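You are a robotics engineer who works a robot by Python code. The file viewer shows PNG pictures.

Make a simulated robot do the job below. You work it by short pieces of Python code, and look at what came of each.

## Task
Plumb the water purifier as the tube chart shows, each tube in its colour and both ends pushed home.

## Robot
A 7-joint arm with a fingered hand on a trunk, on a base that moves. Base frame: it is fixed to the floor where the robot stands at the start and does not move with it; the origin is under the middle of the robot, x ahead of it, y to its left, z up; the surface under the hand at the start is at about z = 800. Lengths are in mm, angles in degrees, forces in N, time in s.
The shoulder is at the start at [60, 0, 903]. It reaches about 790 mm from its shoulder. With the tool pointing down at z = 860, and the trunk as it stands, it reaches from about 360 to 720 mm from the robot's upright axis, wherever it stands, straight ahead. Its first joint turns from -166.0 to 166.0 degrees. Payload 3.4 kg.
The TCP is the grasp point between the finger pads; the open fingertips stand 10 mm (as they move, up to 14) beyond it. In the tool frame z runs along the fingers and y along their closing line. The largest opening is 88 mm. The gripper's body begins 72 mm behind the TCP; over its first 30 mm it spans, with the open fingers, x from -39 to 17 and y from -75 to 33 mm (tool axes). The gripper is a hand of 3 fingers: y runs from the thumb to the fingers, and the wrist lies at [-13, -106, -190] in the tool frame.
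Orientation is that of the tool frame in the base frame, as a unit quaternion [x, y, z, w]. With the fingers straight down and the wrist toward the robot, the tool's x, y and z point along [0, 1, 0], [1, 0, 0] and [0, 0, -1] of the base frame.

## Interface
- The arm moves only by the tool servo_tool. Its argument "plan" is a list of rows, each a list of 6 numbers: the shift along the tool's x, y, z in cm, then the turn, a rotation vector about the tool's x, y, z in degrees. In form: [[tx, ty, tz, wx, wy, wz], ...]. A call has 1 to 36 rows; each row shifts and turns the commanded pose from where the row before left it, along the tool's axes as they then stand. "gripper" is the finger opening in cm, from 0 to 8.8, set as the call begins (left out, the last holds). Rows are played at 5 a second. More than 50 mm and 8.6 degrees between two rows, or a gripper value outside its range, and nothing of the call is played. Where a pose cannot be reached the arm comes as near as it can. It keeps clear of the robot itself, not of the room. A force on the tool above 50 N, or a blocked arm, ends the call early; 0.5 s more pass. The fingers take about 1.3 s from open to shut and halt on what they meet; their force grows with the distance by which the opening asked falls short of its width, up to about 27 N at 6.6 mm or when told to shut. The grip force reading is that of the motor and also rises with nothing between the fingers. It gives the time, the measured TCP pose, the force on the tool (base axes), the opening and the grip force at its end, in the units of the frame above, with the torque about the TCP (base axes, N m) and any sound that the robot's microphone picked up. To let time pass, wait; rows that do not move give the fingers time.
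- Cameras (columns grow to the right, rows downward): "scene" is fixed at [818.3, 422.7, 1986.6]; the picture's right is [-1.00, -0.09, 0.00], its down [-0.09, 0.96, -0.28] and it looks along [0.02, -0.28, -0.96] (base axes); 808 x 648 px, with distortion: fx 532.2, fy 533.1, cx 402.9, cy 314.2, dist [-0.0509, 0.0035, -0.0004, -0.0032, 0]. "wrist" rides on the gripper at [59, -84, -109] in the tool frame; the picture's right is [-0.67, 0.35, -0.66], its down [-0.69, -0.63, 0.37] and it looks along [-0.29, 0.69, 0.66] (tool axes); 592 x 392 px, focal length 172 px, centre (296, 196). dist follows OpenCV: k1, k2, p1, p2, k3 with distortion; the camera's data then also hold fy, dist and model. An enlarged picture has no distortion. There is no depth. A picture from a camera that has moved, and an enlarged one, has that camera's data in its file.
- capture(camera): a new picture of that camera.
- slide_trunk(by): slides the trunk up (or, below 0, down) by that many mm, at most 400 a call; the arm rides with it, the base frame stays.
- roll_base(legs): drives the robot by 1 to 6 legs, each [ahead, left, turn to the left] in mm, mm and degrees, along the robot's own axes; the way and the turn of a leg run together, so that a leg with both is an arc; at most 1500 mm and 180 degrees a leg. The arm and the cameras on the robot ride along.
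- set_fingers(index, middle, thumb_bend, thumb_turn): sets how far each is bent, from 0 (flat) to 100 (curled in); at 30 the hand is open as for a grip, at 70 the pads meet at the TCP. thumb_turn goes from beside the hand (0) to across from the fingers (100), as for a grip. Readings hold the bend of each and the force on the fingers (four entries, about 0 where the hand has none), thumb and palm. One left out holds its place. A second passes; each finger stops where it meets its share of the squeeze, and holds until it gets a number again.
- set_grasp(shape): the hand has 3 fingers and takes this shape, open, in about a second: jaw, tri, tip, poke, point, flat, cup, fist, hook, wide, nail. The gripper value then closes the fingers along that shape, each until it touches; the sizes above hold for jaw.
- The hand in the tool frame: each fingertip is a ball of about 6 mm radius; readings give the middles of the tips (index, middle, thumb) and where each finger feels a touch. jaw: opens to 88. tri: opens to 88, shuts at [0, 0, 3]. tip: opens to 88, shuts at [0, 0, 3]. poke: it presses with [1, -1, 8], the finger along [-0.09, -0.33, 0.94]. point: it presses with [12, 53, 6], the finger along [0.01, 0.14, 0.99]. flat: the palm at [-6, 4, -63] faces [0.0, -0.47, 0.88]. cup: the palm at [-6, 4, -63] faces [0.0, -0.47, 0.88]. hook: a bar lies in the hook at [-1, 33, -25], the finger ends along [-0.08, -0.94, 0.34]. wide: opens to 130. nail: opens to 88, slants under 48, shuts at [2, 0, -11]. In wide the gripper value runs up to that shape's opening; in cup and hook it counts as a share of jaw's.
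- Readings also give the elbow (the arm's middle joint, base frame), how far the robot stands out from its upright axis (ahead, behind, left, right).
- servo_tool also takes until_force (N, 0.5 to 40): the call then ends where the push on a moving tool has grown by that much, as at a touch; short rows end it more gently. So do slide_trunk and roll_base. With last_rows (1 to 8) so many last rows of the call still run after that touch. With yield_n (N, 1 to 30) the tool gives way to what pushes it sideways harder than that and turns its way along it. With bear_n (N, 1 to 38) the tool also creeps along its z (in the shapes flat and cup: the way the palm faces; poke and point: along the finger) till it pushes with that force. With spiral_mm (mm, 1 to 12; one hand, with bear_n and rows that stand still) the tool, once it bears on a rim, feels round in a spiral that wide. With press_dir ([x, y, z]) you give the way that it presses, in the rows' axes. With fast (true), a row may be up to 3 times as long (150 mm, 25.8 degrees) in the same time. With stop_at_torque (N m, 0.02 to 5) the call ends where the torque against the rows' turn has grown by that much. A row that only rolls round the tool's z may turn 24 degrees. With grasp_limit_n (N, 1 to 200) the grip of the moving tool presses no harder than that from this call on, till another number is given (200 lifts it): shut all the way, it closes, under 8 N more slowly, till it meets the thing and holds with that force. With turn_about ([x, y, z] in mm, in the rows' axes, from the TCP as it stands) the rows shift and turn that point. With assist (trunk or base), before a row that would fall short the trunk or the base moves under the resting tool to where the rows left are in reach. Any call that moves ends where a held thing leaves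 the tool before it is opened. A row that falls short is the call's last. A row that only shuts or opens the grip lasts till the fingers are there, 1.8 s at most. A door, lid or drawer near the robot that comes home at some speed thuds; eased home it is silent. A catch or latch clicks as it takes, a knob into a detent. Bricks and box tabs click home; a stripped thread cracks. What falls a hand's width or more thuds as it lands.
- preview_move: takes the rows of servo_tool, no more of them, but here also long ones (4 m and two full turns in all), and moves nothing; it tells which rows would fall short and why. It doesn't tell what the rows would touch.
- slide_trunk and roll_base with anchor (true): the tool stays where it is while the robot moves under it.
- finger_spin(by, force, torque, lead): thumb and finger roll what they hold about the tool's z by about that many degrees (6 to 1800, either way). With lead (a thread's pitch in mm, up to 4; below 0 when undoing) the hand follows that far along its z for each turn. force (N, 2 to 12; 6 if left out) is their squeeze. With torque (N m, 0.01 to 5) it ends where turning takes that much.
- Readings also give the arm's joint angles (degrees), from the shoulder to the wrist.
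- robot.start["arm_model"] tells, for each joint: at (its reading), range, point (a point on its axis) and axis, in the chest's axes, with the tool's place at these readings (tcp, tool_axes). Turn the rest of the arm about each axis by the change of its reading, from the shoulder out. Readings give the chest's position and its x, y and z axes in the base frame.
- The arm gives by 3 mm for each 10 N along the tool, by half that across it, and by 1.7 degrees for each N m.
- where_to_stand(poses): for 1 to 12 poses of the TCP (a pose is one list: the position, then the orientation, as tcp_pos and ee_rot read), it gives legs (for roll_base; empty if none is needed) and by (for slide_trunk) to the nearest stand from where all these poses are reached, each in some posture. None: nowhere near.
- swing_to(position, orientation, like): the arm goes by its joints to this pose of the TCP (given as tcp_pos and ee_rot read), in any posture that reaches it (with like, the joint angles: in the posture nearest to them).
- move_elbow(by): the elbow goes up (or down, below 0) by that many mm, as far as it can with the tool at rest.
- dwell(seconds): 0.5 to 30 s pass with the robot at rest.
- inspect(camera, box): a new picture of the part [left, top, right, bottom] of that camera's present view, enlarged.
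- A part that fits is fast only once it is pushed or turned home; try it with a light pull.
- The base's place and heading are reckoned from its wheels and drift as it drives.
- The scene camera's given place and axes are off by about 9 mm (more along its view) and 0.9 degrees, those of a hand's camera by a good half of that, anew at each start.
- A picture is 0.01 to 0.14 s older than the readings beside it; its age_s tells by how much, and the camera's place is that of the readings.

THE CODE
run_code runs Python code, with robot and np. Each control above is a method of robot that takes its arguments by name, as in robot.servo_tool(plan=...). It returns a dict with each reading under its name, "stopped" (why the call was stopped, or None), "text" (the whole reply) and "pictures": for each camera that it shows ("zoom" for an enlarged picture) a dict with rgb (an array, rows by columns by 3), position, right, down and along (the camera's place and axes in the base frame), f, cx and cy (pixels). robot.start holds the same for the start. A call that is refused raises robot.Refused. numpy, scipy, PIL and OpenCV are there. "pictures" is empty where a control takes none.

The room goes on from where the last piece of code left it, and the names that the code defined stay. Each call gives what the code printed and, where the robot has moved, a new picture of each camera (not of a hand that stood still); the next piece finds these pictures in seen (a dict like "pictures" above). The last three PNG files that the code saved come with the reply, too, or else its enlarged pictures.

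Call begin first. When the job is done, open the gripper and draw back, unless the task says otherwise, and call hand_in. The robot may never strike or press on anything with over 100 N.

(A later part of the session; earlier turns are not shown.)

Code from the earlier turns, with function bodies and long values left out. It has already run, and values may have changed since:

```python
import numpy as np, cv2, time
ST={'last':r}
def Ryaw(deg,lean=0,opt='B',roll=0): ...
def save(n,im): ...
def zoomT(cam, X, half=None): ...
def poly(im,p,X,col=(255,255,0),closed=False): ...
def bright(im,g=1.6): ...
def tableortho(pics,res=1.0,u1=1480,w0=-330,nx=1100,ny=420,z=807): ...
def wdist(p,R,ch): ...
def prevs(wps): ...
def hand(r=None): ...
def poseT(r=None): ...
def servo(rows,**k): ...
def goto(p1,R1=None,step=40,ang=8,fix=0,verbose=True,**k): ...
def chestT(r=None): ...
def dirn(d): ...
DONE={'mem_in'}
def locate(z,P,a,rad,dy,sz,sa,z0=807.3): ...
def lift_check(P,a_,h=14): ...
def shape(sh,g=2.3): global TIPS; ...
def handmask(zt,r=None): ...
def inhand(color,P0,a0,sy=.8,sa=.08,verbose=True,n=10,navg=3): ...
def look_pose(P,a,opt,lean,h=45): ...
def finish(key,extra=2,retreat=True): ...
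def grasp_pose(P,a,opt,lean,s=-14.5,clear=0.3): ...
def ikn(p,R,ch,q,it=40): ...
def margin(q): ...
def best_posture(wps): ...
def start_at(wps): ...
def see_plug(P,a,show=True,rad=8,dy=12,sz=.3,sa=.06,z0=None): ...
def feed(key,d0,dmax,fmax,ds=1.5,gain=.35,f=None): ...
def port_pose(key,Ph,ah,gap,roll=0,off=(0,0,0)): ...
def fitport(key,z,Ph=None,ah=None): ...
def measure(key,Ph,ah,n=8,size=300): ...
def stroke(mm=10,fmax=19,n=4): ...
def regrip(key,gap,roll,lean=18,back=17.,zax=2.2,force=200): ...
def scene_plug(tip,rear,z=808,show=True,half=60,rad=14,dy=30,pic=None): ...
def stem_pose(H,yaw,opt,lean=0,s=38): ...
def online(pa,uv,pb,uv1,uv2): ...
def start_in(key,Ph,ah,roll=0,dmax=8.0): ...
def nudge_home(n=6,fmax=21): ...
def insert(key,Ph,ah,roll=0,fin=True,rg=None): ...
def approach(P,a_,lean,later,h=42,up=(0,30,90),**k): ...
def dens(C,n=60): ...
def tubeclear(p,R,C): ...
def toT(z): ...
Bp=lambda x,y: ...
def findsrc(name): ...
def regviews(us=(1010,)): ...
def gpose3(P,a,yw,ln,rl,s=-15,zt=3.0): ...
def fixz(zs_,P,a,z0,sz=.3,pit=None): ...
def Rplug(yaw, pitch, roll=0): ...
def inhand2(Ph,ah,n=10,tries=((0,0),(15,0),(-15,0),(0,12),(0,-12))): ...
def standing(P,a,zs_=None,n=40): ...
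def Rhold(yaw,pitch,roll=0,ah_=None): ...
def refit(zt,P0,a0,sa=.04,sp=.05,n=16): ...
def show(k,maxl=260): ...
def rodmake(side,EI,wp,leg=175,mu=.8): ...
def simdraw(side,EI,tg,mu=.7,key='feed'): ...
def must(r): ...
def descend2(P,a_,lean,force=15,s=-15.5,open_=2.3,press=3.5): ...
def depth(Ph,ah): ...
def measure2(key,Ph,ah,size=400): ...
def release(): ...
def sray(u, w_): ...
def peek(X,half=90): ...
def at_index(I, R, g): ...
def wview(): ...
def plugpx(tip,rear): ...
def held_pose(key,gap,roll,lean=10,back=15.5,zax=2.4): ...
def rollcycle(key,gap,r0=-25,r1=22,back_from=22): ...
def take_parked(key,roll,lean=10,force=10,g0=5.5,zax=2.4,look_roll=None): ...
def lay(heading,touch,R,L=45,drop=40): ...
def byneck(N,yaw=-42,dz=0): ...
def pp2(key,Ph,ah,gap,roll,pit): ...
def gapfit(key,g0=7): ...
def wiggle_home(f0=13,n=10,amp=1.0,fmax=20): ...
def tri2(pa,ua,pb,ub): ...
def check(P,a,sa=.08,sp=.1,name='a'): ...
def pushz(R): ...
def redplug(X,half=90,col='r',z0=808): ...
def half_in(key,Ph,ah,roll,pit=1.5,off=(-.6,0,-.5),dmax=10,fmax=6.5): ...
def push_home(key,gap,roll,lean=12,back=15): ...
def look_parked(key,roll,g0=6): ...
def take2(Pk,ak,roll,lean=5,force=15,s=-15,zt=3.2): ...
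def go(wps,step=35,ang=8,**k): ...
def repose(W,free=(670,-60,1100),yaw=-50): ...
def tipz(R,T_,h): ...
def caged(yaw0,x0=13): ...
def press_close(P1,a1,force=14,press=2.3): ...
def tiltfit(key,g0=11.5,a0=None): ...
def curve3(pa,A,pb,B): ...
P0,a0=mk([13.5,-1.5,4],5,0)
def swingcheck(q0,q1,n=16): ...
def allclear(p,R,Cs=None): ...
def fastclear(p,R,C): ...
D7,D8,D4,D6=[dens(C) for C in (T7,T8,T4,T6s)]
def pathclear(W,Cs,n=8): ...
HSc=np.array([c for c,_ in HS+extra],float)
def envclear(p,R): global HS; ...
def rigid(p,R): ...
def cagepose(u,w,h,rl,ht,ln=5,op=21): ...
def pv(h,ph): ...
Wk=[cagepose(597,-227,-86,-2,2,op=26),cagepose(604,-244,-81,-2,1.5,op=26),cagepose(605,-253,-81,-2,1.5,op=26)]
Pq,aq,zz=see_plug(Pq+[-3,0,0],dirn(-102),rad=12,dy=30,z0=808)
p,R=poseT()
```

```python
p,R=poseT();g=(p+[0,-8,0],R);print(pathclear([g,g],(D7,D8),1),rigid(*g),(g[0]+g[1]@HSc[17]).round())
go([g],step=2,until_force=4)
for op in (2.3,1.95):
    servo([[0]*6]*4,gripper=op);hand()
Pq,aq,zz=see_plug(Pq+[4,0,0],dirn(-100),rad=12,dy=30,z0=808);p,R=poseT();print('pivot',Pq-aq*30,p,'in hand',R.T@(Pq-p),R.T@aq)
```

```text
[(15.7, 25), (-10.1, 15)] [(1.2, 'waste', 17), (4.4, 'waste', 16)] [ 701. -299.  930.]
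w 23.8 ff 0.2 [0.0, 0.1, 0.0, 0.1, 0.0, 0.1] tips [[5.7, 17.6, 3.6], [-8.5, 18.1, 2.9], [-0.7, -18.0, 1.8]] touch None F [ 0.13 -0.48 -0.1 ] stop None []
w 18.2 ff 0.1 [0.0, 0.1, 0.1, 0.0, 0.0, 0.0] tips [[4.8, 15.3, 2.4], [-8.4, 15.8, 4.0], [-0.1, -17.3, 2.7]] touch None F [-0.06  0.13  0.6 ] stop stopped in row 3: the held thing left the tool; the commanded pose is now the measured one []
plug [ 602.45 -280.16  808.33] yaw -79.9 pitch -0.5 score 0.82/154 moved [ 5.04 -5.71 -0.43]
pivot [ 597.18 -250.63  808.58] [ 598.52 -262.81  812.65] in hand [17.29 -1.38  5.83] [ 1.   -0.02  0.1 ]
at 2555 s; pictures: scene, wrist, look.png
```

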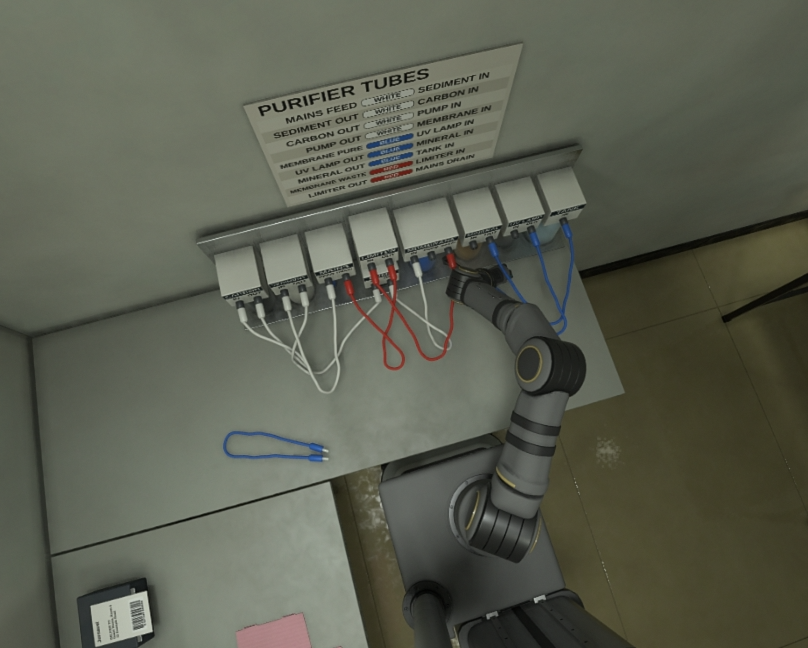

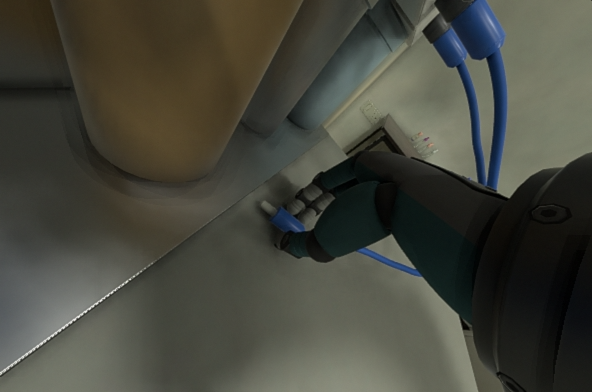

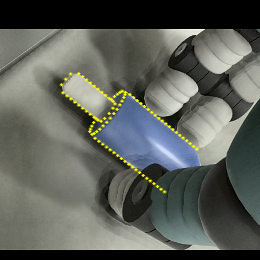

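```python
p,R=poseT();g=(p+dirn(-84)*4.3+[0,0,-.6],R);print(pathclear([g,g],(D7,D8),1),rigid(*g),(g[0]+g[1]@HSc[17]).round())
servo([[0]*6]*3,gripper=2.3)
go([g],step=2,until_force=4)
Pq,aq,zz=see_plug(Pq,aq,rad=8,dy=15,z0=808);p,R=poseT();x=R.T@(Pq-p);print('in hand',x,R.T@aq)
if x[0]<15 and ST['score']>.6:Ph,ah=press_close(Pq,aq,force=15,press=2.0)
```

```text
[(16.6, 14), (-12.6, 15)] [(0.3, 'waste', 16), (0.4, 'block684', 17)] [ 701. -303.  929.]
plug [ 603.38 -280.75  808.58] yaw -79.1 pitch 0.5 score 0.80/154 moved [ 0.93 -0.59  0.25]
in hand [13.78 -2.31  4.67] [ 1.   -0.04  0.08]
[0.96 0.28 3.3 ] [0.0, 0.6, 0.1, 0.0, 4.0, 0.1]
w 9.0 ff 14.7 [9.7, 5.8, 0.0, 0.0, 18.5, 0.1] tips [[5.6, 10.0, 3.0], [-9.2, 10.3, 3.2], [-0.2, -11.9, 1.9]] touch [[5.2, 5.4, 2.4], [-8.6, 7.3, 3.1], [-0.2, -9.2, 4.0]] F [1.76 0.38 4.3 ] stop None []
refit P [13.89 -1.44  4.4 ] pitch 6.1 yaw 0.5 tip [27.61 -1.33  5.86] y0 -0.9 score 0.87
depth [0.5, -1.3, 1.0] touch dz [-0.6, -0.1, 2.1]
at 2560 s; pictures: scene, wrist, look.png, a.png
```

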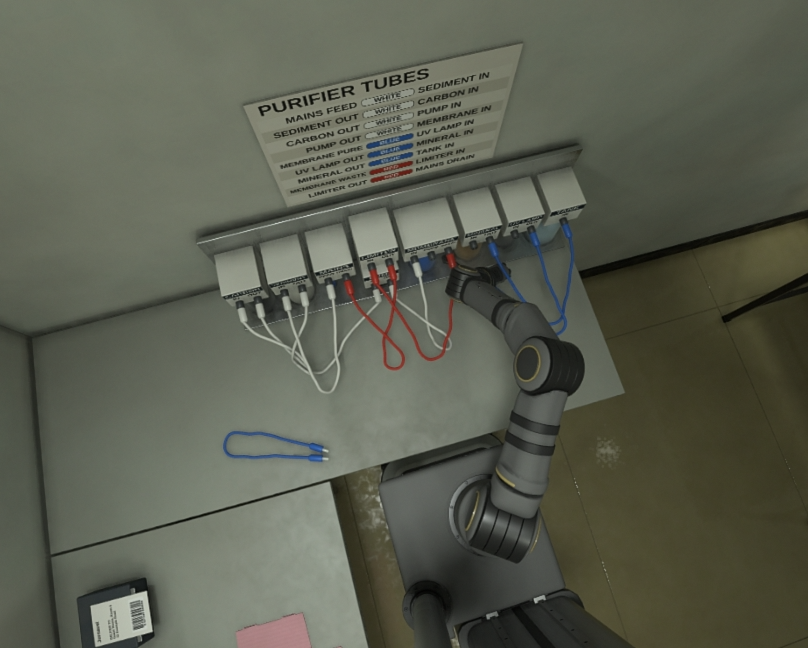

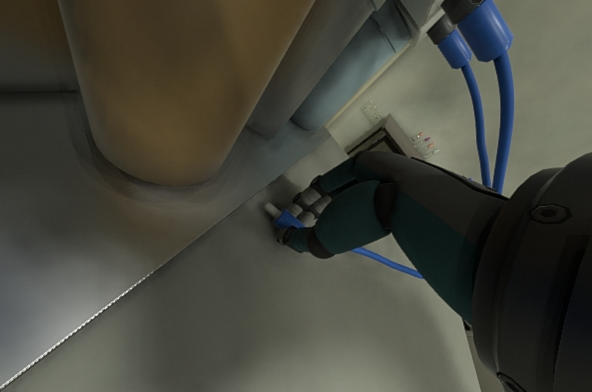

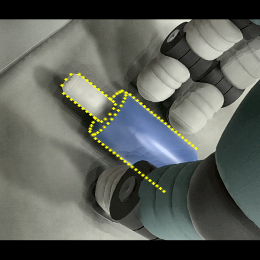

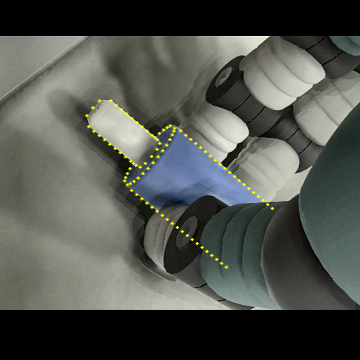

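```python
key='min_in';roll=2
p,R=poseT()
We=[(p+[0,3,3],R),(np.array([590,-240,815.]),R),(np.array([582,-205,816.]),Ryaw(-78,5)),(np.array([585,-185,835.]),Ryaw(-75,5)),(np.array([605,-185,870.]),Ryaw(-72,5)),(np.array([635,-205,915.]),Ryaw(-80,5)),(np.array([647,-235,955.]),Ryaw(-89,5)),port_pose(key,Ph,ah,9,roll)]
for a_,b_ in zip([(p,R)]+We,We):print(b_[0].round(),pathclear([a_,b_],(D7,D8),6),rigid(*b_),(b_[0]+b_[1]@HSc[17]).round())
print(prevs(We))
```

```text
[ 599. -264.  812.] [(16.1, 25), (-13.5, 15)] [(1.7, 'waste', 17), (3.3, 'waste', 16)] [ 701. -300.  930.]
[ 590. -240.  815.] [(6.7, 25), (-10.7, 15)] [(1.3, 'waste', 17), (13.3, 'waste', 18)] [ 692. -276.  933.]
[ 582. -205.  816.] [(-4.1, 22), (3.9, 17)] [(18.6, 'waste', 17), (47.2, 'waste', 18)] [ 682. -237.  937.]
[ 585. -185.  835.] [(-16.9, 10), (2.6, 17)] [(36.8, 'waste', 17), (67.6, 'waste', 18)] [ 686. -211.  956.]
[ 605. -185.  870.] [(-14.6, 9), (6.7, 17)] [(45.9, 'waste', 17), (66.7, 'min_out', 9)] [ 708. -206.  991.]
[ 635. -205.  915.] [(-10.3, 4), (28.4, 17)] [(41.9, 'min_out', 4), (43.4, 'min_out', 2)] [ 734. -240. 1036.]
[ 647. -235.  955.] [(4.0, 2), (29.8, 7)] [(21.4, 'min_out', 0), (22.8, 'min_out', 2)] [ 739. -285. 1076.]
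[ 647. -263.  962.] [(13.6, 0), (26.2, 7)] [(7.7, 'min_out', 0), (12.3, 'min_out', 1)] [ 742. -313. 1081.]
every row is in reach
at 2560 s; pictures: scene, wrist
```

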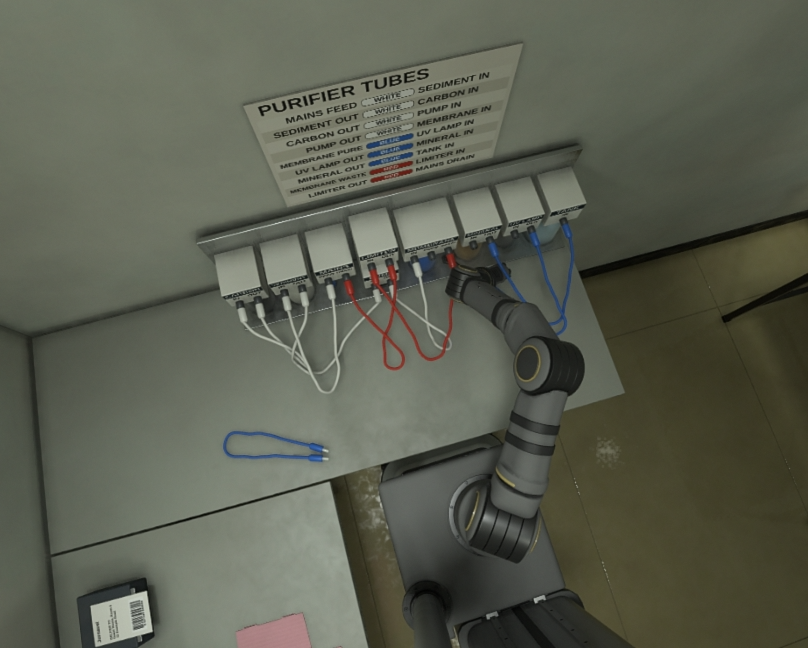

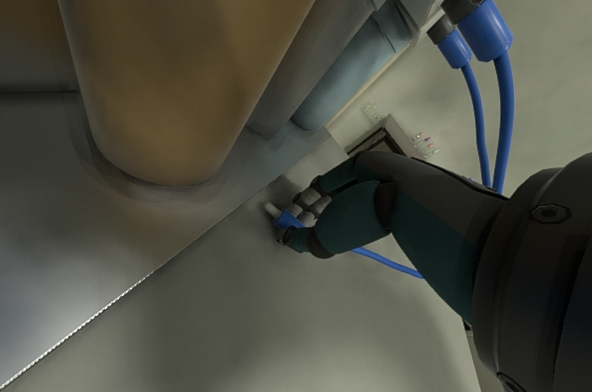

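```python
We2=We[:3]+[(np.array([586,-195,840.]),Ryaw(-76,5)),(np.array([622,-195,858.]),Ryaw(-74,5)),(np.array([645,-210,910.]),Ryaw(-80,5))]
for a_,b_ in zip([(p,R)]+We2,We2):print(b_[0].round(),pathclear([a_,b_],(D7,D8),6))
go(We2[:1],step=3);go(We2[1:],step=10,ang=4,until_force=8);hand()
p,R=poseT();print(p);Ph,ah=check(p+R@Ph,R@ah)
```

```text
[ 599. -264.  812.] [(16.1, 25), (-13.5, 15)]
[ 590. -240.  815.] [(6.7, 25), (-10.7, 15)]
[ 582. -205.  816.] [(-4.1, 22), (3.9, 17)]
[ 586. -195.  840.] [(-14.6, 10), (1.4, 17)]
[ 622. -195.  858.] [(-15.0, 9), (1.9, 17)]
[ 645. -210.  910.] [(3.6, 4), (15.0, 17)]
w 7.8 ff 14.6 [10.3, 5.1, 0.0, 0.1, 15.3, 0.1] tips [[2.7, 10.3, 2.8], [-9.4, 10.2, 3.1], [0.7, -12.0, 1.5]] touch [[3.9, 5.7, 3.4], [-10.3, 6.0, 3.4], [-1.9, -8.7, 3.1]] F [-0.56  0.76 -0.3 ] stop None []
[ 645.34 -209.38  907.81]
refit P [12.16  0.3   6.29] pitch 6.3 yaw 2.7 tip [25.86  0.96  7.82] y0 -0.9 score 0.83
depth [2.4, 0.8, 3.5] touch dz [0.6, 0.3, 1.6]
at 2569 s; pictures: scene, wrist, a.png
```

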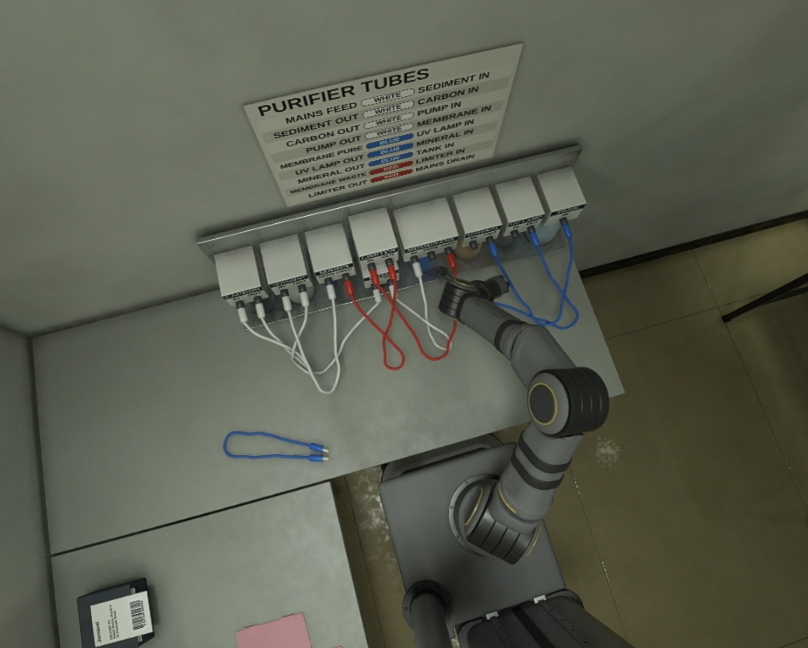

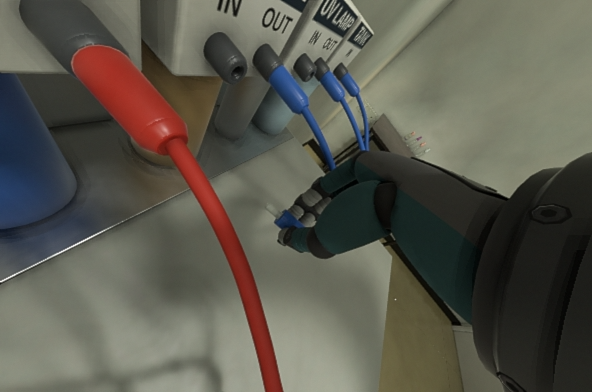

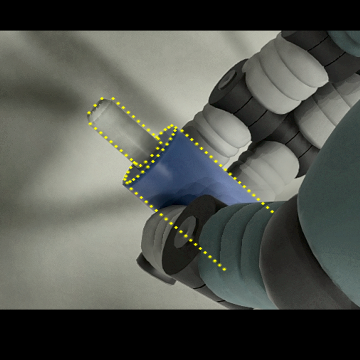

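```python
print(ST['last']['stopped'])
go([(np.array([647,-235,955.]),Ryaw(-89,5)),port_pose(key,Ph,ah,10,roll)],step=12,ang=4);hand()
Ph,ah,im=measure2(key,Ph,ah);save('a',im)
```

```text
None
w 7.8 ff 15.3 [10.3, 5.0, 0.0, 0.0, 15.3, 0.0] tips [[2.7, 10.3, 2.8], [-9.4, 10.2, 3.1], [0.7, -12.0, 1.5]] touch [[3.5, 6.2, 3.1], [-10.3, 5.7, 2.9], [-1.1, -7.9, 3.1]] F [ 0.11 -0.26  1.  ] stop None []
refit P [12.36 -0.1   5.7 ] pitch 6.1 yaw 2.4 tip [26.07  0.48  7.16] y0 -0.9 score 0.85
port [ 0.38 -0.82 -0.33] (53, 53) | tip-port u 0.0 gap 11.0 z 1.6 axis [-0.01 -1.    0.01] depth [1.9, 0.3, 3.0]
at 2571 s; pictures: scene, wrist, a.png
```

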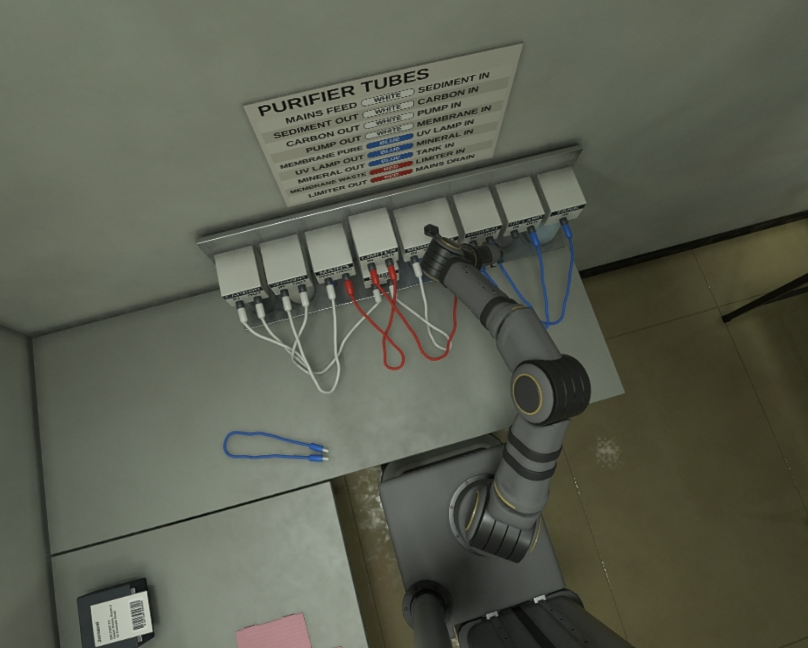

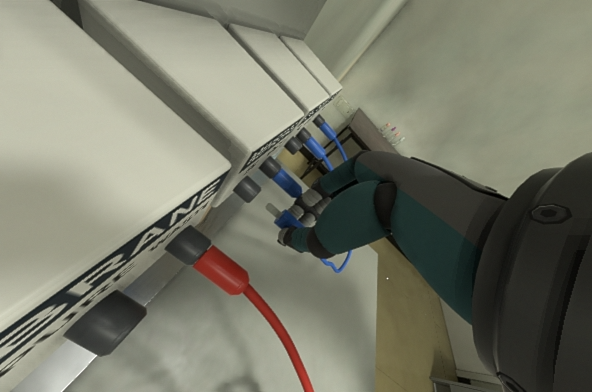

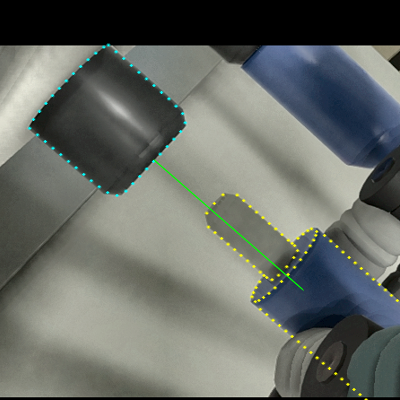

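```python
def touchfit(Ph,ah,n=4):
    ts=[]
    for i in range(n):
        r=servo([[0]*6]);t=r.get('touch')
        if t and all(x is not None for x in t):ts.append(np.array(t))
    t=np.mean(ts,0);tips=np.array(r['fingertips']);print('touch',t.round(1).tolist())
    print('axis at touches',[(Ph+ah*(q[0]-Ph[0])/ah[0]).round(1).tolist() for q in t])
    return t
x=pp2(key,Ph,ah,5,roll,2);must(goto(*x,step=4,verbose=False,fix=1))
Ph,ah,im=measure2(key,Ph,ah);save('a',im);t=touchfit(Ph,ah)
```

```text
refit P [12.46 -0.26  5.49] pitch 6.1 yaw 2.4 tip [26.17  0.32  6.96] y0 -0.9 score 0.86
port [ 0.19 -0.11 -0.17] (52, 54) | tip-port u 0.2 gap 4.1 z 0.1 axis [-0.02 -1.    0.03] depth [1.6, 0.0, 2.7]
touch [[3.8, 6.7, 2.6], [-10.5, 6.3, 2.8], [-0.5, -7.8, 2.8]]
axis at touches [[3.8, -0.6, 4.6], [-10.4, -1.2, 3.0], [-0.5, -0.8, 4.1]]
at 2574 s; pictures: scene, wrist, a.png
```

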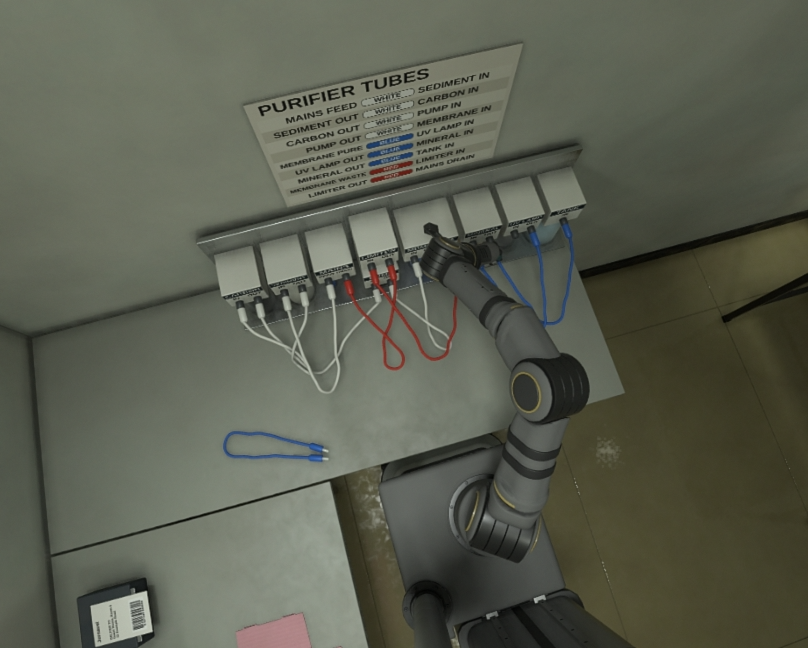

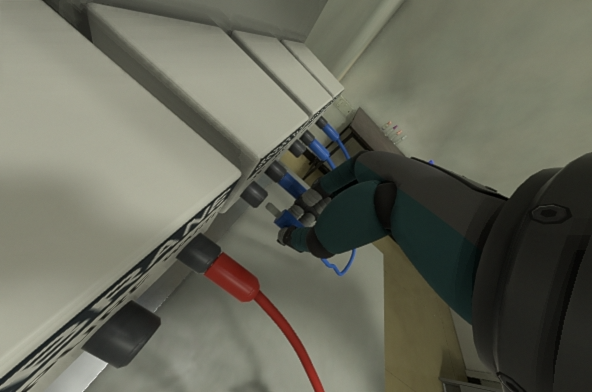

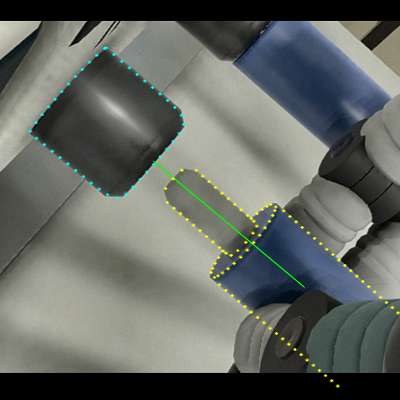

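```python
d,f=half_in(key,Ph,ah,roll,pit=2,dmax=12,fmax=7)
g_,im,z=gapfit(key,6);save('a',im)
```

```text
0.2:0(-0,-0) 2.4:-0(-0,0) 4.6:2(0,-1) 6.8:4(-0,-0) 9.0:3(0,-1) 11.2:6(-0,-1) 13.4:9(-0,-0) lat [-0.01 -0.14]
w 7.4 ff 14.9 [9.8, 5.5, 0.0, 0.0, 15.4, 0.0] tips [[2.6, 8.8, 2.9], [-9.4, 10.2, 3.1], [-1.0, -12.0, 3.1]] touch [[3.0, 5.6, 2.7], [-9.5, 5.7, 3.6], [-1.8, -9.1, 3.2]] F [ 0.68  8.23 -0.4 ] stop None []
u 0.5 gap 3.2 z -0.4 [-0.04 -1.   -0.03] 0.47 in hand [10.18 -1.46  4.51] [0.98 0.06 0.17]
at 2582 s; pictures: scene, wrist, a.png
```

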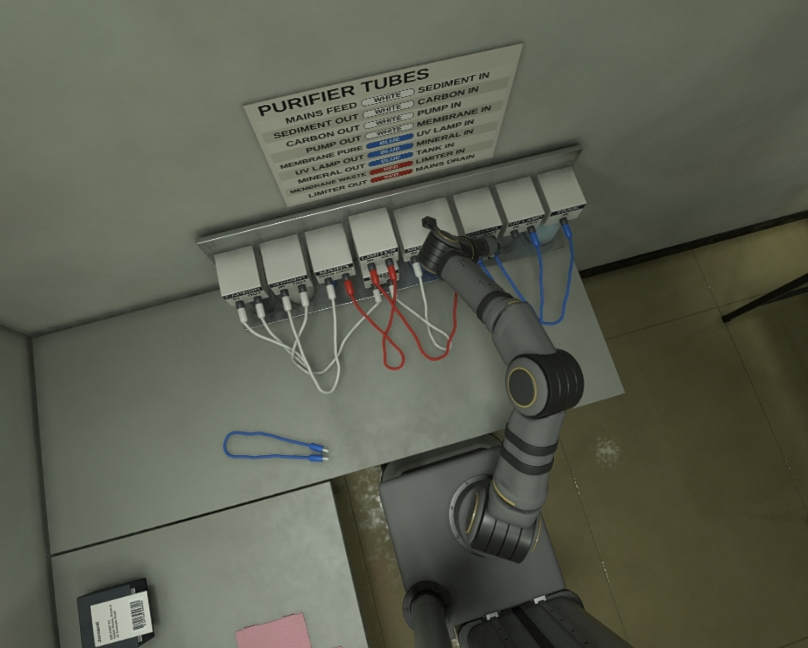

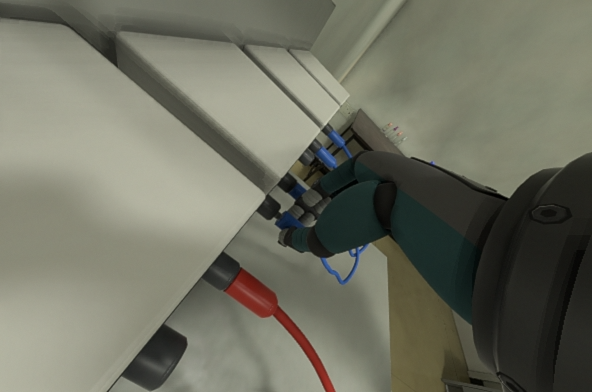

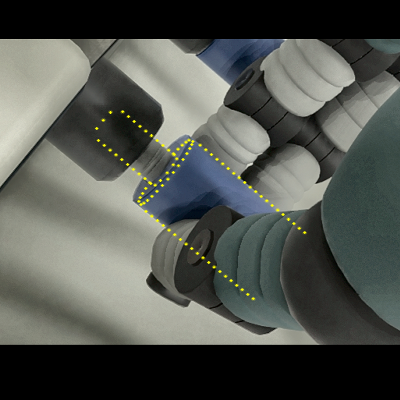

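```python
ok=push_home(key,5.5,roll);print(ok,len(DONE))
```

```text
w 9.2 ff 24.7 [14.6, 7.5, 0.0, 0.0, 23.0, 0.1] tips [[4.4, 8.3, 3.1], [-8.7, 10.8, 2.7], [-0.2, -12.3, 2.6]] touch [[3.5, 6.8, 3.2], [-8.8, 5.6, 2.8], [-0.3, -8.2, 2.2]] F [ 0.34 -0.78  0.  ] stop None []
push [1.27 5.76 0.87] [] []
   0 [0.25 8.86 0.66] [] [ 4.4 -7.4 -1.2]
   1 [ 0.53 12.15 -0.72] [] [ 4.4 -7.4 -1.2]
   2 [ 2.05 15.19  0.28] [] [ 4.4 -9.8 -3. ]
   3 [ 1.73 10.84  2.05] ['heard: snap'] [ 4.4 -8.5  0.1]
w 8.5 ff 25.0 [14.7, 7.3, 0.1, 0.0, 23.7, 0.1] tips [[4.4, 8.3, 3.1], [-9.0, 8.9, 2.9], [0.1, -12.1, 1.5]] touch [[4.6, 6.3, 2.9], [-9.3, 6.3, 2.4], [-0.2, -9.8, 2.0]] F [ 1.73 10.61  0.8 ] stop None []
snap True
press/pull [12.3, 15.0, '|', 3.1, 0.5, -0.2, -3.9, -5.7, '|', 4.8] FAST []
True 16
at 2607 s; pictures: scene, wrist, a.png, b.png
```

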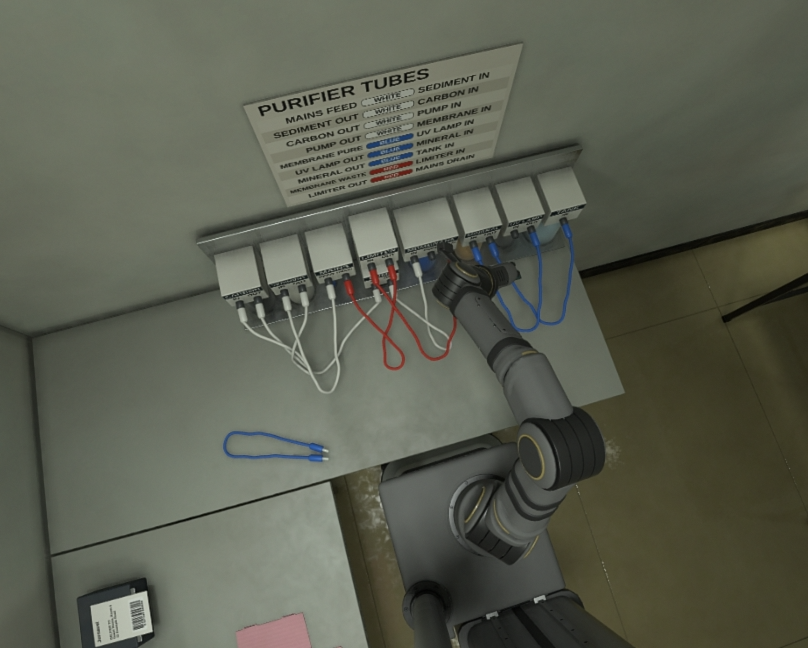

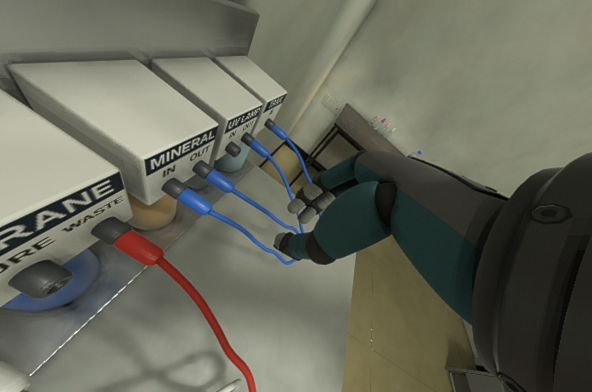

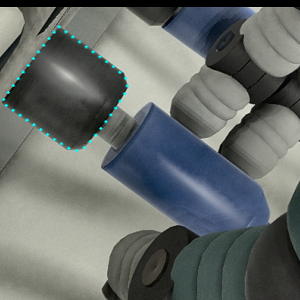

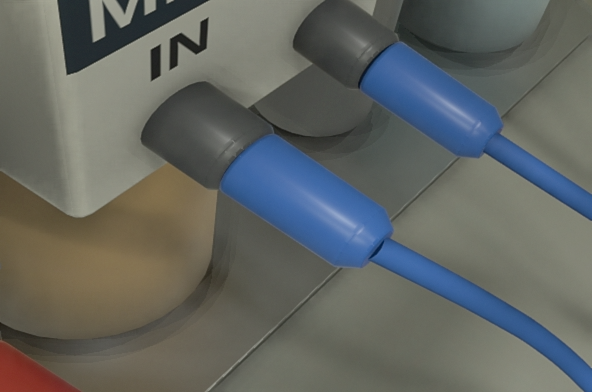

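```python
z1=zoomT('wrist',np.array([580,-190,900.]),110)
p,R=poseT();go([(np.array([760,-150,1050.]),R)])
z2=zoomT('wrist',np.array([570,-190,900.]),90);save('b',bright(z2['rgb'],1.3))
zs=zoomT('scene',np.array([550,-190,880.]),67);save('a',bright(zs['rgb'],1.4))
zb=zoomT('scene',np.array([1160,-30,810.]),90);save('c',tableortho([zb],res=.55,u1=1380,w0=-170,nx=440,ny=270))
print(robot.start['pictures'].keys())
```

```text
dict_keys(['scene', 'wrist'])
at 2609 s; pictures: scene, wrist, b.png, a.png, c.png
```

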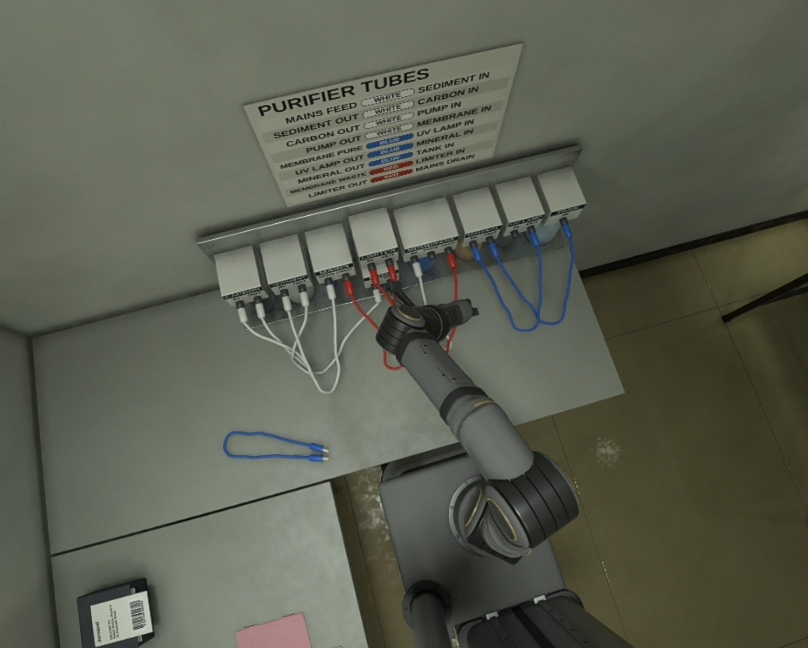

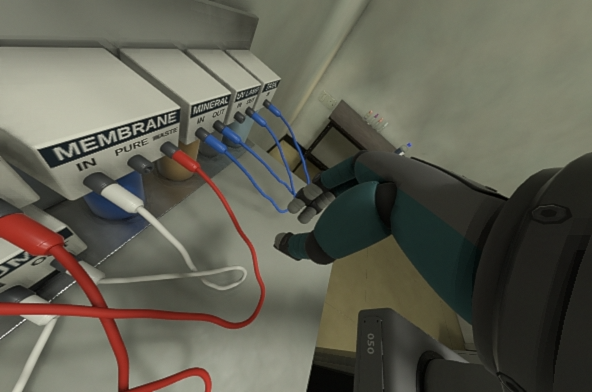

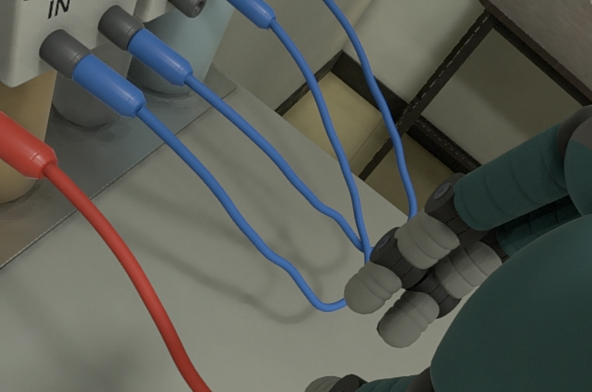

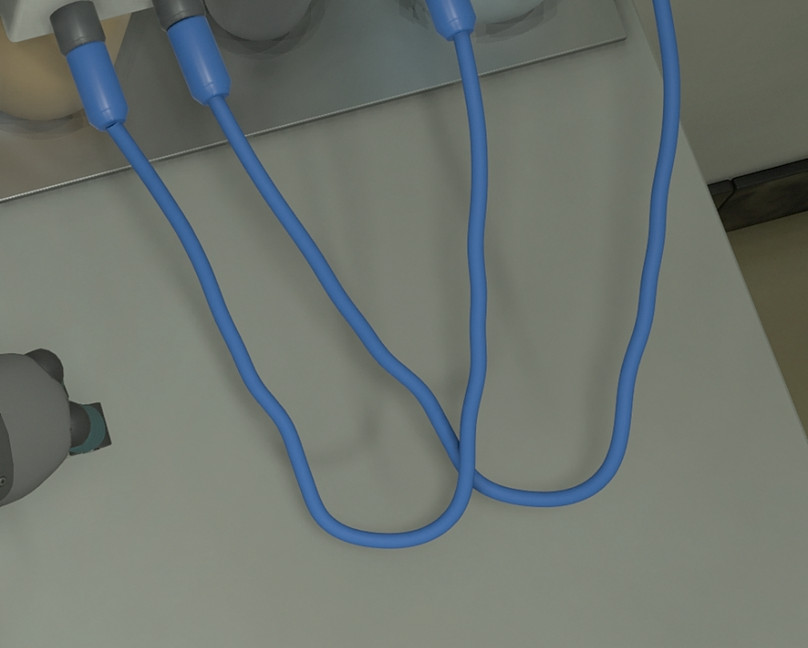

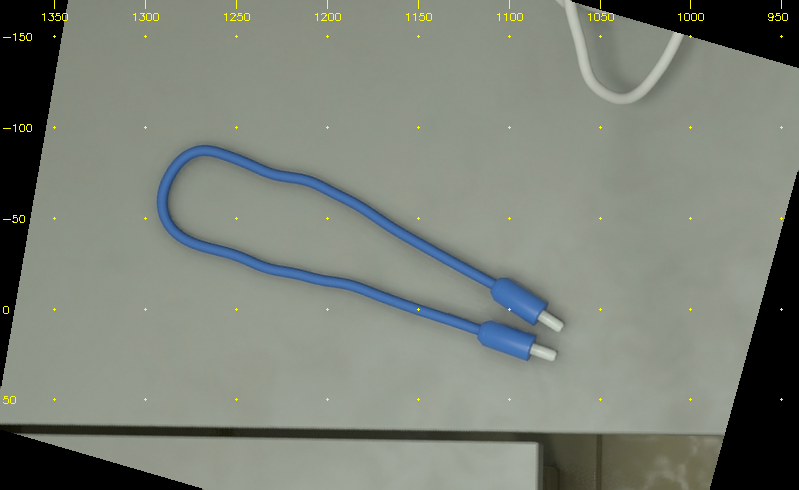

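```python
im=robot.start['pictures']['scene']['rgb'];save('a',cv2.resize(bright(im[230:520,120:660],1.3),None,fx=2,fy=2,interpolation=cv2.INTER_CUBIC))
print(curve3(zs,[(112,128),(165,200),(205,275),(250,375),(285,425),(315,505),(350,537),(390,541)],z2,[(140,112),(190,160),(228,207),(262,248),(290,270),(312,298),(328,307),(348,303)]))
print(curve3(zs,[(217,100),(265,185),(320,265),(380,355),(420,390),(455,455)],z2,[(188,80),(240,122),(280,162),(315,203),(340,220),(362,252)]))
print(curve3(zs,[(462,38),(478,150),(476,250),(477,370),(466,450)],z2,[(274,24),(305,70),(330,130),(352,185),(362,235),(368,262)]))
```

```text
[[ 647.31 -269.44  955.6     0.34    1.  ]
 [ 632.1  -245.28  933.63    0.31   28.  ]
 [ 621.51 -220.08  910.85    0.32   56.  ]
 [ 611.58 -185.2   885.92    0.07   93.  ]
 [ 602.07 -166.03  873.54    0.09  117.  ]
 [ 597.71 -136.33  858.7     0.16  159.  ]
 [ 591.69 -119.2   867.21    0.02  206.  ]
 [ 563.15 -122.71  818.09    0.16  173.  ]]
[[ 607.52 -269.38  955.59    0.28    0.  ]
 [ 599.23 -236.01  946.74    0.35   32.  ]
 [ 584.64 -207.16  927.75    0.07   62.  ]
 [ 567.77 -174.62  903.39    0.09   94.  ]
 [ 554.59 -160.42  892.1     0.22  113.  ]
 [ 545.64 -136.34  875.81    0.15  140.  ]]
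[[ 515.3  -266.03  958.05    0.37    0.  ]
 [ 519.8  -228.11  944.1     0.11   35.  ]
 [ 528.02 -196.91  927.65    0.63   61.  ]
 [ 535.42 -159.08  903.09    0.02   95.  ]
 [ 543.39 -135.64  883.28    0.29  119.  ]]
at 2609 s; pictures: a.png
```

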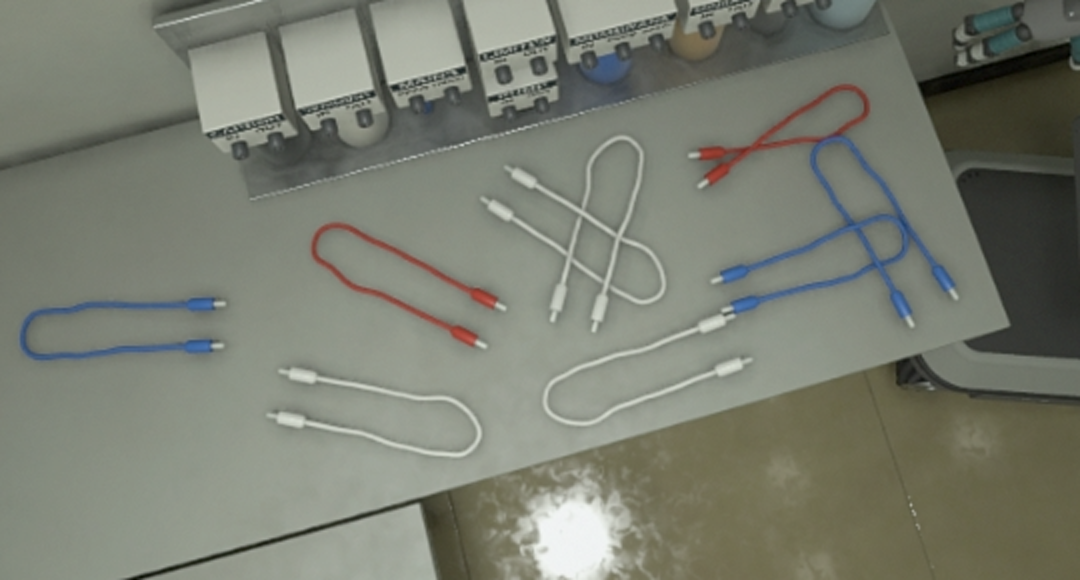

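```python
T6=np.array([(648,-298,959),(648,-268,957),(632,-245,934),(621,-220,911),(612,-185,886),(602,-166,874),(598,-136,859),(590,-115,858),(570,-108,864),(550,-115,875),(543,-136,883),(535,-159,903),(528,-197,928),(520,-228,944),(515,-266,958),(515,-298,959)],float)
T7=np.array([(610,-298,959),(608,-269,957),(599,-236,946),(585,-207,928),(568,-175,903),(555,-160,892),(546,-136,876),(525,-112,875),(500,-112,885),(485,-135,905),(468,-170,928),(450,-220,950),(439,-265,959),(439,-298,959)],float)
D6,D7=dens(T6),dens(T7);ch=chestT()
Pb=np.array([1087.5,21,807.5]);ab=dirn(164)
gs=grasp_pose(np.array([1140,3,807.5]),ab,'B',4,0);gp=grasp_pose(Pb,ab,'B',5,-15.5)
Wb=[(np.array([1000,30,828.]),Ryaw(175,4)),(np.array([860,32,832.]),Ryaw(180,4)),(np.array([730,22,832.]),Ryaw(188,4)),(np.array([665,-20,838.]),Ryaw(215,4)),(np.array([652,-100,880.]),Ryaw(250,4)),(np.array([655,-165,935.]),Ryaw(275,4)),(np.array([605,-215,985.]),Ryaw(273,4)),(np.array([556,-242,980.]),Ryaw(269,4)),port_pose('uv_in',P0,a0,8,2)]
top=(gs[0]+[-30,0,220],gs[1])
for a1,b1 in zip([gp]+Wb,Wb):print(b1[0].round(),pathclear([a1,b1],(D6,D7,D8,D4),5),rigid(*b1)[:1],round(wdist(*b1,ch)))
q=best_posture([top,gs,gp]+Wb);print(ST['last']['joint angles'])
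print(prevs([(np.array([900,-60,1060.]),Ryaw(230,4)),top,gs,gp]+Wb))
```

```text
[1000.   30.  828.] [(333.6, 17), (361.1, 17), (124.6, 17), (185.0, 17)] [(145.8, 'sed_out', 16)] 378
[860.  32. 832.] [(217.8, 17), (244.2, 17), (60.0, 17), (102.5, 17)] [(144.5, 'lim_in', 16)] 316
[730.  22. 832.] [(119.4, 17), (141.4, 17), (46.6, 13), (84.1, 17)] [(141.7, 'mem_in', 16)] 310
[665. -20. 838.] [(88.6, 17), (100.7, 17), (50.3, 13), (79.3, 13)] [(122.6, 'min_in', 17)] 323
[ 652. -100.  880.] [(45.4, 0), (82.1, 2), (42.0, 17), (69.6, 8)] [(73.0, 'waste', 17)] 334
[ 655. -165.  935.] [(45.4, 0), (53.6, 2), (41.0, 6), (69.6, 8)] [(85.5, 'min_out', 2)] 351
[ 605. -215.  985.] [(47.0, 0), (33.6, 0), (41.0, 6), (91.3, 6)] [(47.7, 'min_out', 0)] 417
[ 556. -242.  980.] [(31.0, 0), (32.6, 6), (85.9, 6), (143.9, 17)] [(26.8, 'uv_out', 0)] 461
[ 552. -262.  962.] [(13.6, 0), (25.4, 6), (103.0, 13), (162.6, 17)] [(7.5, 'uv_out', 0)] 474
posture [ -58.   29.  -20.   87. -142.  -94.   48.] margin 21 err 0.0 end [ -29.   74.  -82.   83. -133.  -52. -129.]
[42.6, 4.5, 57.5, 118.6, 131.6, -68.9, -48.6]
every row is in reach
at 2609 s; pictures: scene, wrist
```

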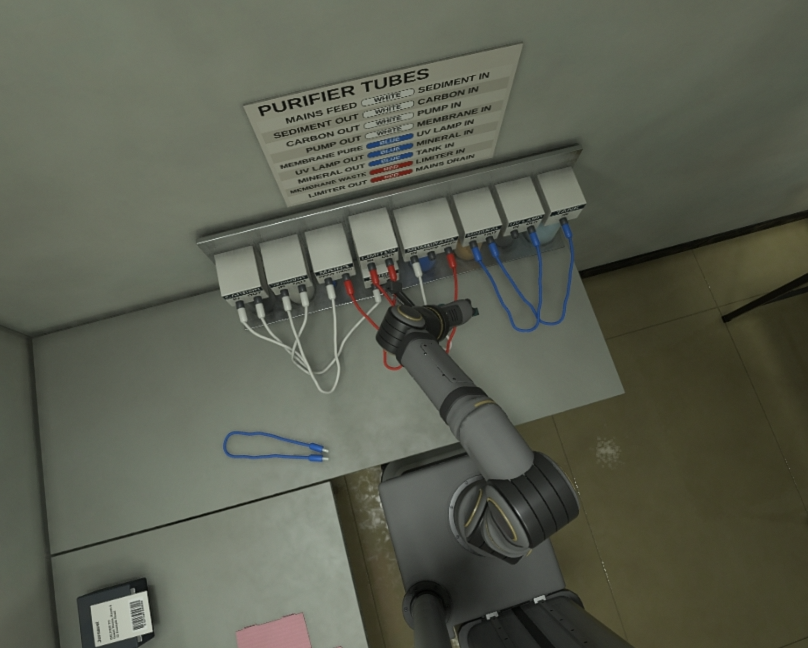

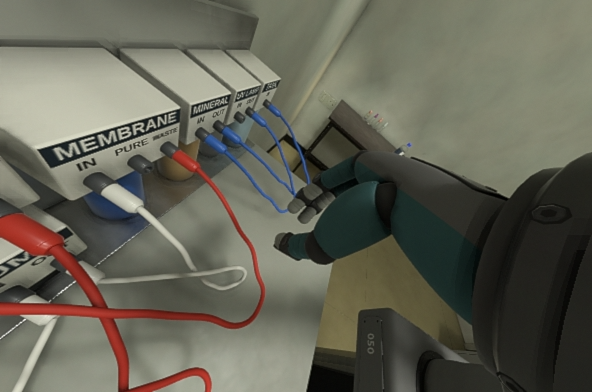

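```python
go([(np.array([900,-60,1060.]),Ryaw(230,4)),top,(gs[0]+[0,0,45],gs[1])],gripper=2.2);goto(gs[0]+[0,0,40],gs[1],fix=1)
Pb,ab,zz=see_plug(Pb,ab)
Pw,aw,zz=see_plug(np.array([1083,2,807.5]),dirn(151),show=False)
z=zoomT('wrist',np.array([1120,0,805.]),90);im=bright(z['rgb'],1.3).copy();poly(im,z,[(1116,11,806),(1150,0,804),(1185,-12,803)],(0,255,0));poly(im,z,[(1109,-13,806),(1150,-37,804),(1185,-58,803)],(0,255,0));save('a',im)
```

```text
goto [1137.89    2.76  850.43] err [-0.39 -0.62 -0.54] 0.2 deg stop None F [0.16 0.69 0.3 ] q [-2.2, 83.8, 72.4, 82.7, 139.3, -75.1, 88.3] elb [ 836.  -46. 1121.]
plug [1090.73   17.64  807.56] yaw 159.9 pitch -0.3 score 0.91/134 moved [ 3.23 -3.36  0.06]
plug [1085.71   -0.89  807.92] yaw 146.1 pitch -0.7 score 0.89/134 moved [ 2.71 -2.89  0.42]
at 2615 s; pictures: scene, wrist, look.png, a.png
```

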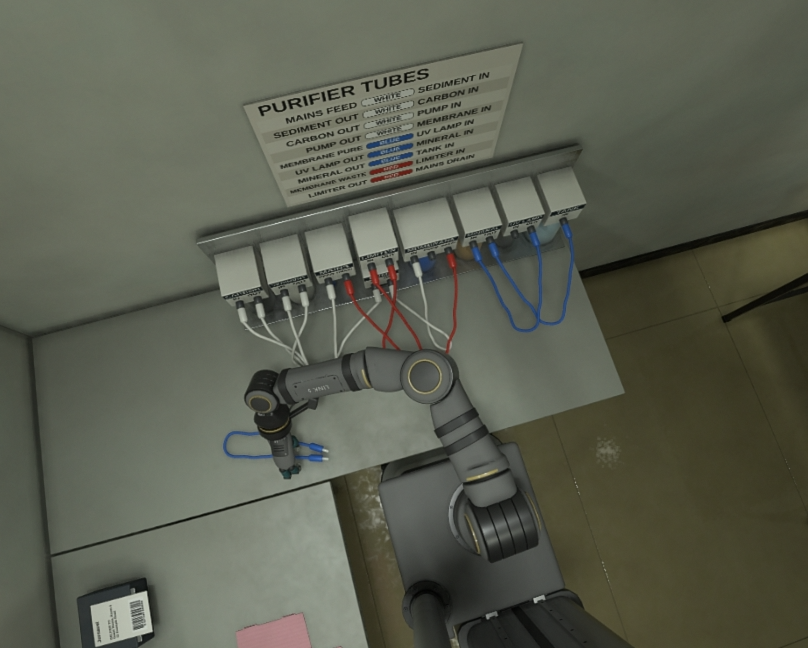

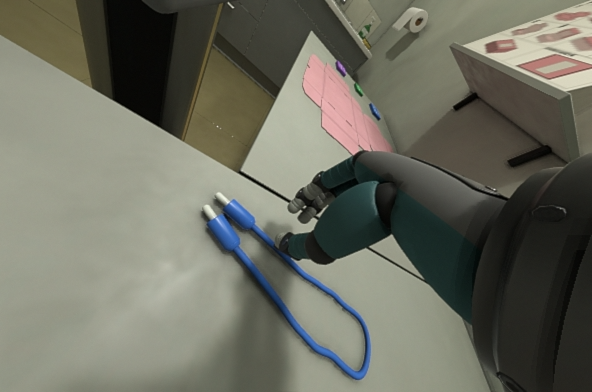

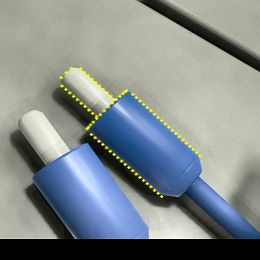

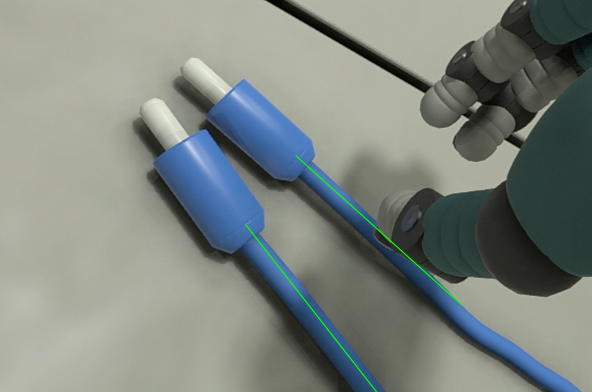

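```python
gs=grasp_pose(np.array([1138,0,807.5]),dirn(162),'B',4,0,clear=1.0)
go([(gs[0]+[0,0,14],gs[1])],step=10);go([gs],step=3,until_force=3);hand()
for op in (4,5.5,7.2):r=servo([[0]*6]*3,gripper=op)
hand();p,R=poseT();go([(p+[0,0,30],R)],step=8);servo([[0]*6]*3,gripper=2.4)
Pb,ab,zz=see_plug(Pb,ab)
Pw,aw,zz=see_plug(Pw+[-6,-20,0],aw,rad=22,dy=25,show=False)
```

```text
w 22.5 ff 0.0 [0.0, 0.0, 0.1, 0.0, 0.0, 0.0] tips [[4.8, 16.8, 3.1], [-9.0, 17.3, 2.3], [-0.2, -18.3, 2.1]] touch None F [0.35 0.08 0.4 ] stop None []
w 74.2 ff 0.0 [0.0, 0.0, 0.1, 0.1, 0.0, 0.0] tips [[4.8, 42.4, 4.1], [-9.2, 42.6, 3.9], [0.1, -43.4, 2.8]] touch None F [-0.24  0.2   0.1 ] stop None []
plug [1090.87   17.17  807.58] yaw 160.0 pitch -0.4 score 0.92/134 moved [ 0.13 -0.47  0.03]
plug [1086.41  -20.14  807.83] yaw 118.0 pitch -0.1 score 0.90/131 moved [ 6.71  0.75 -0.09]
at 2624 s; pictures: scene, wrist, look.png
```

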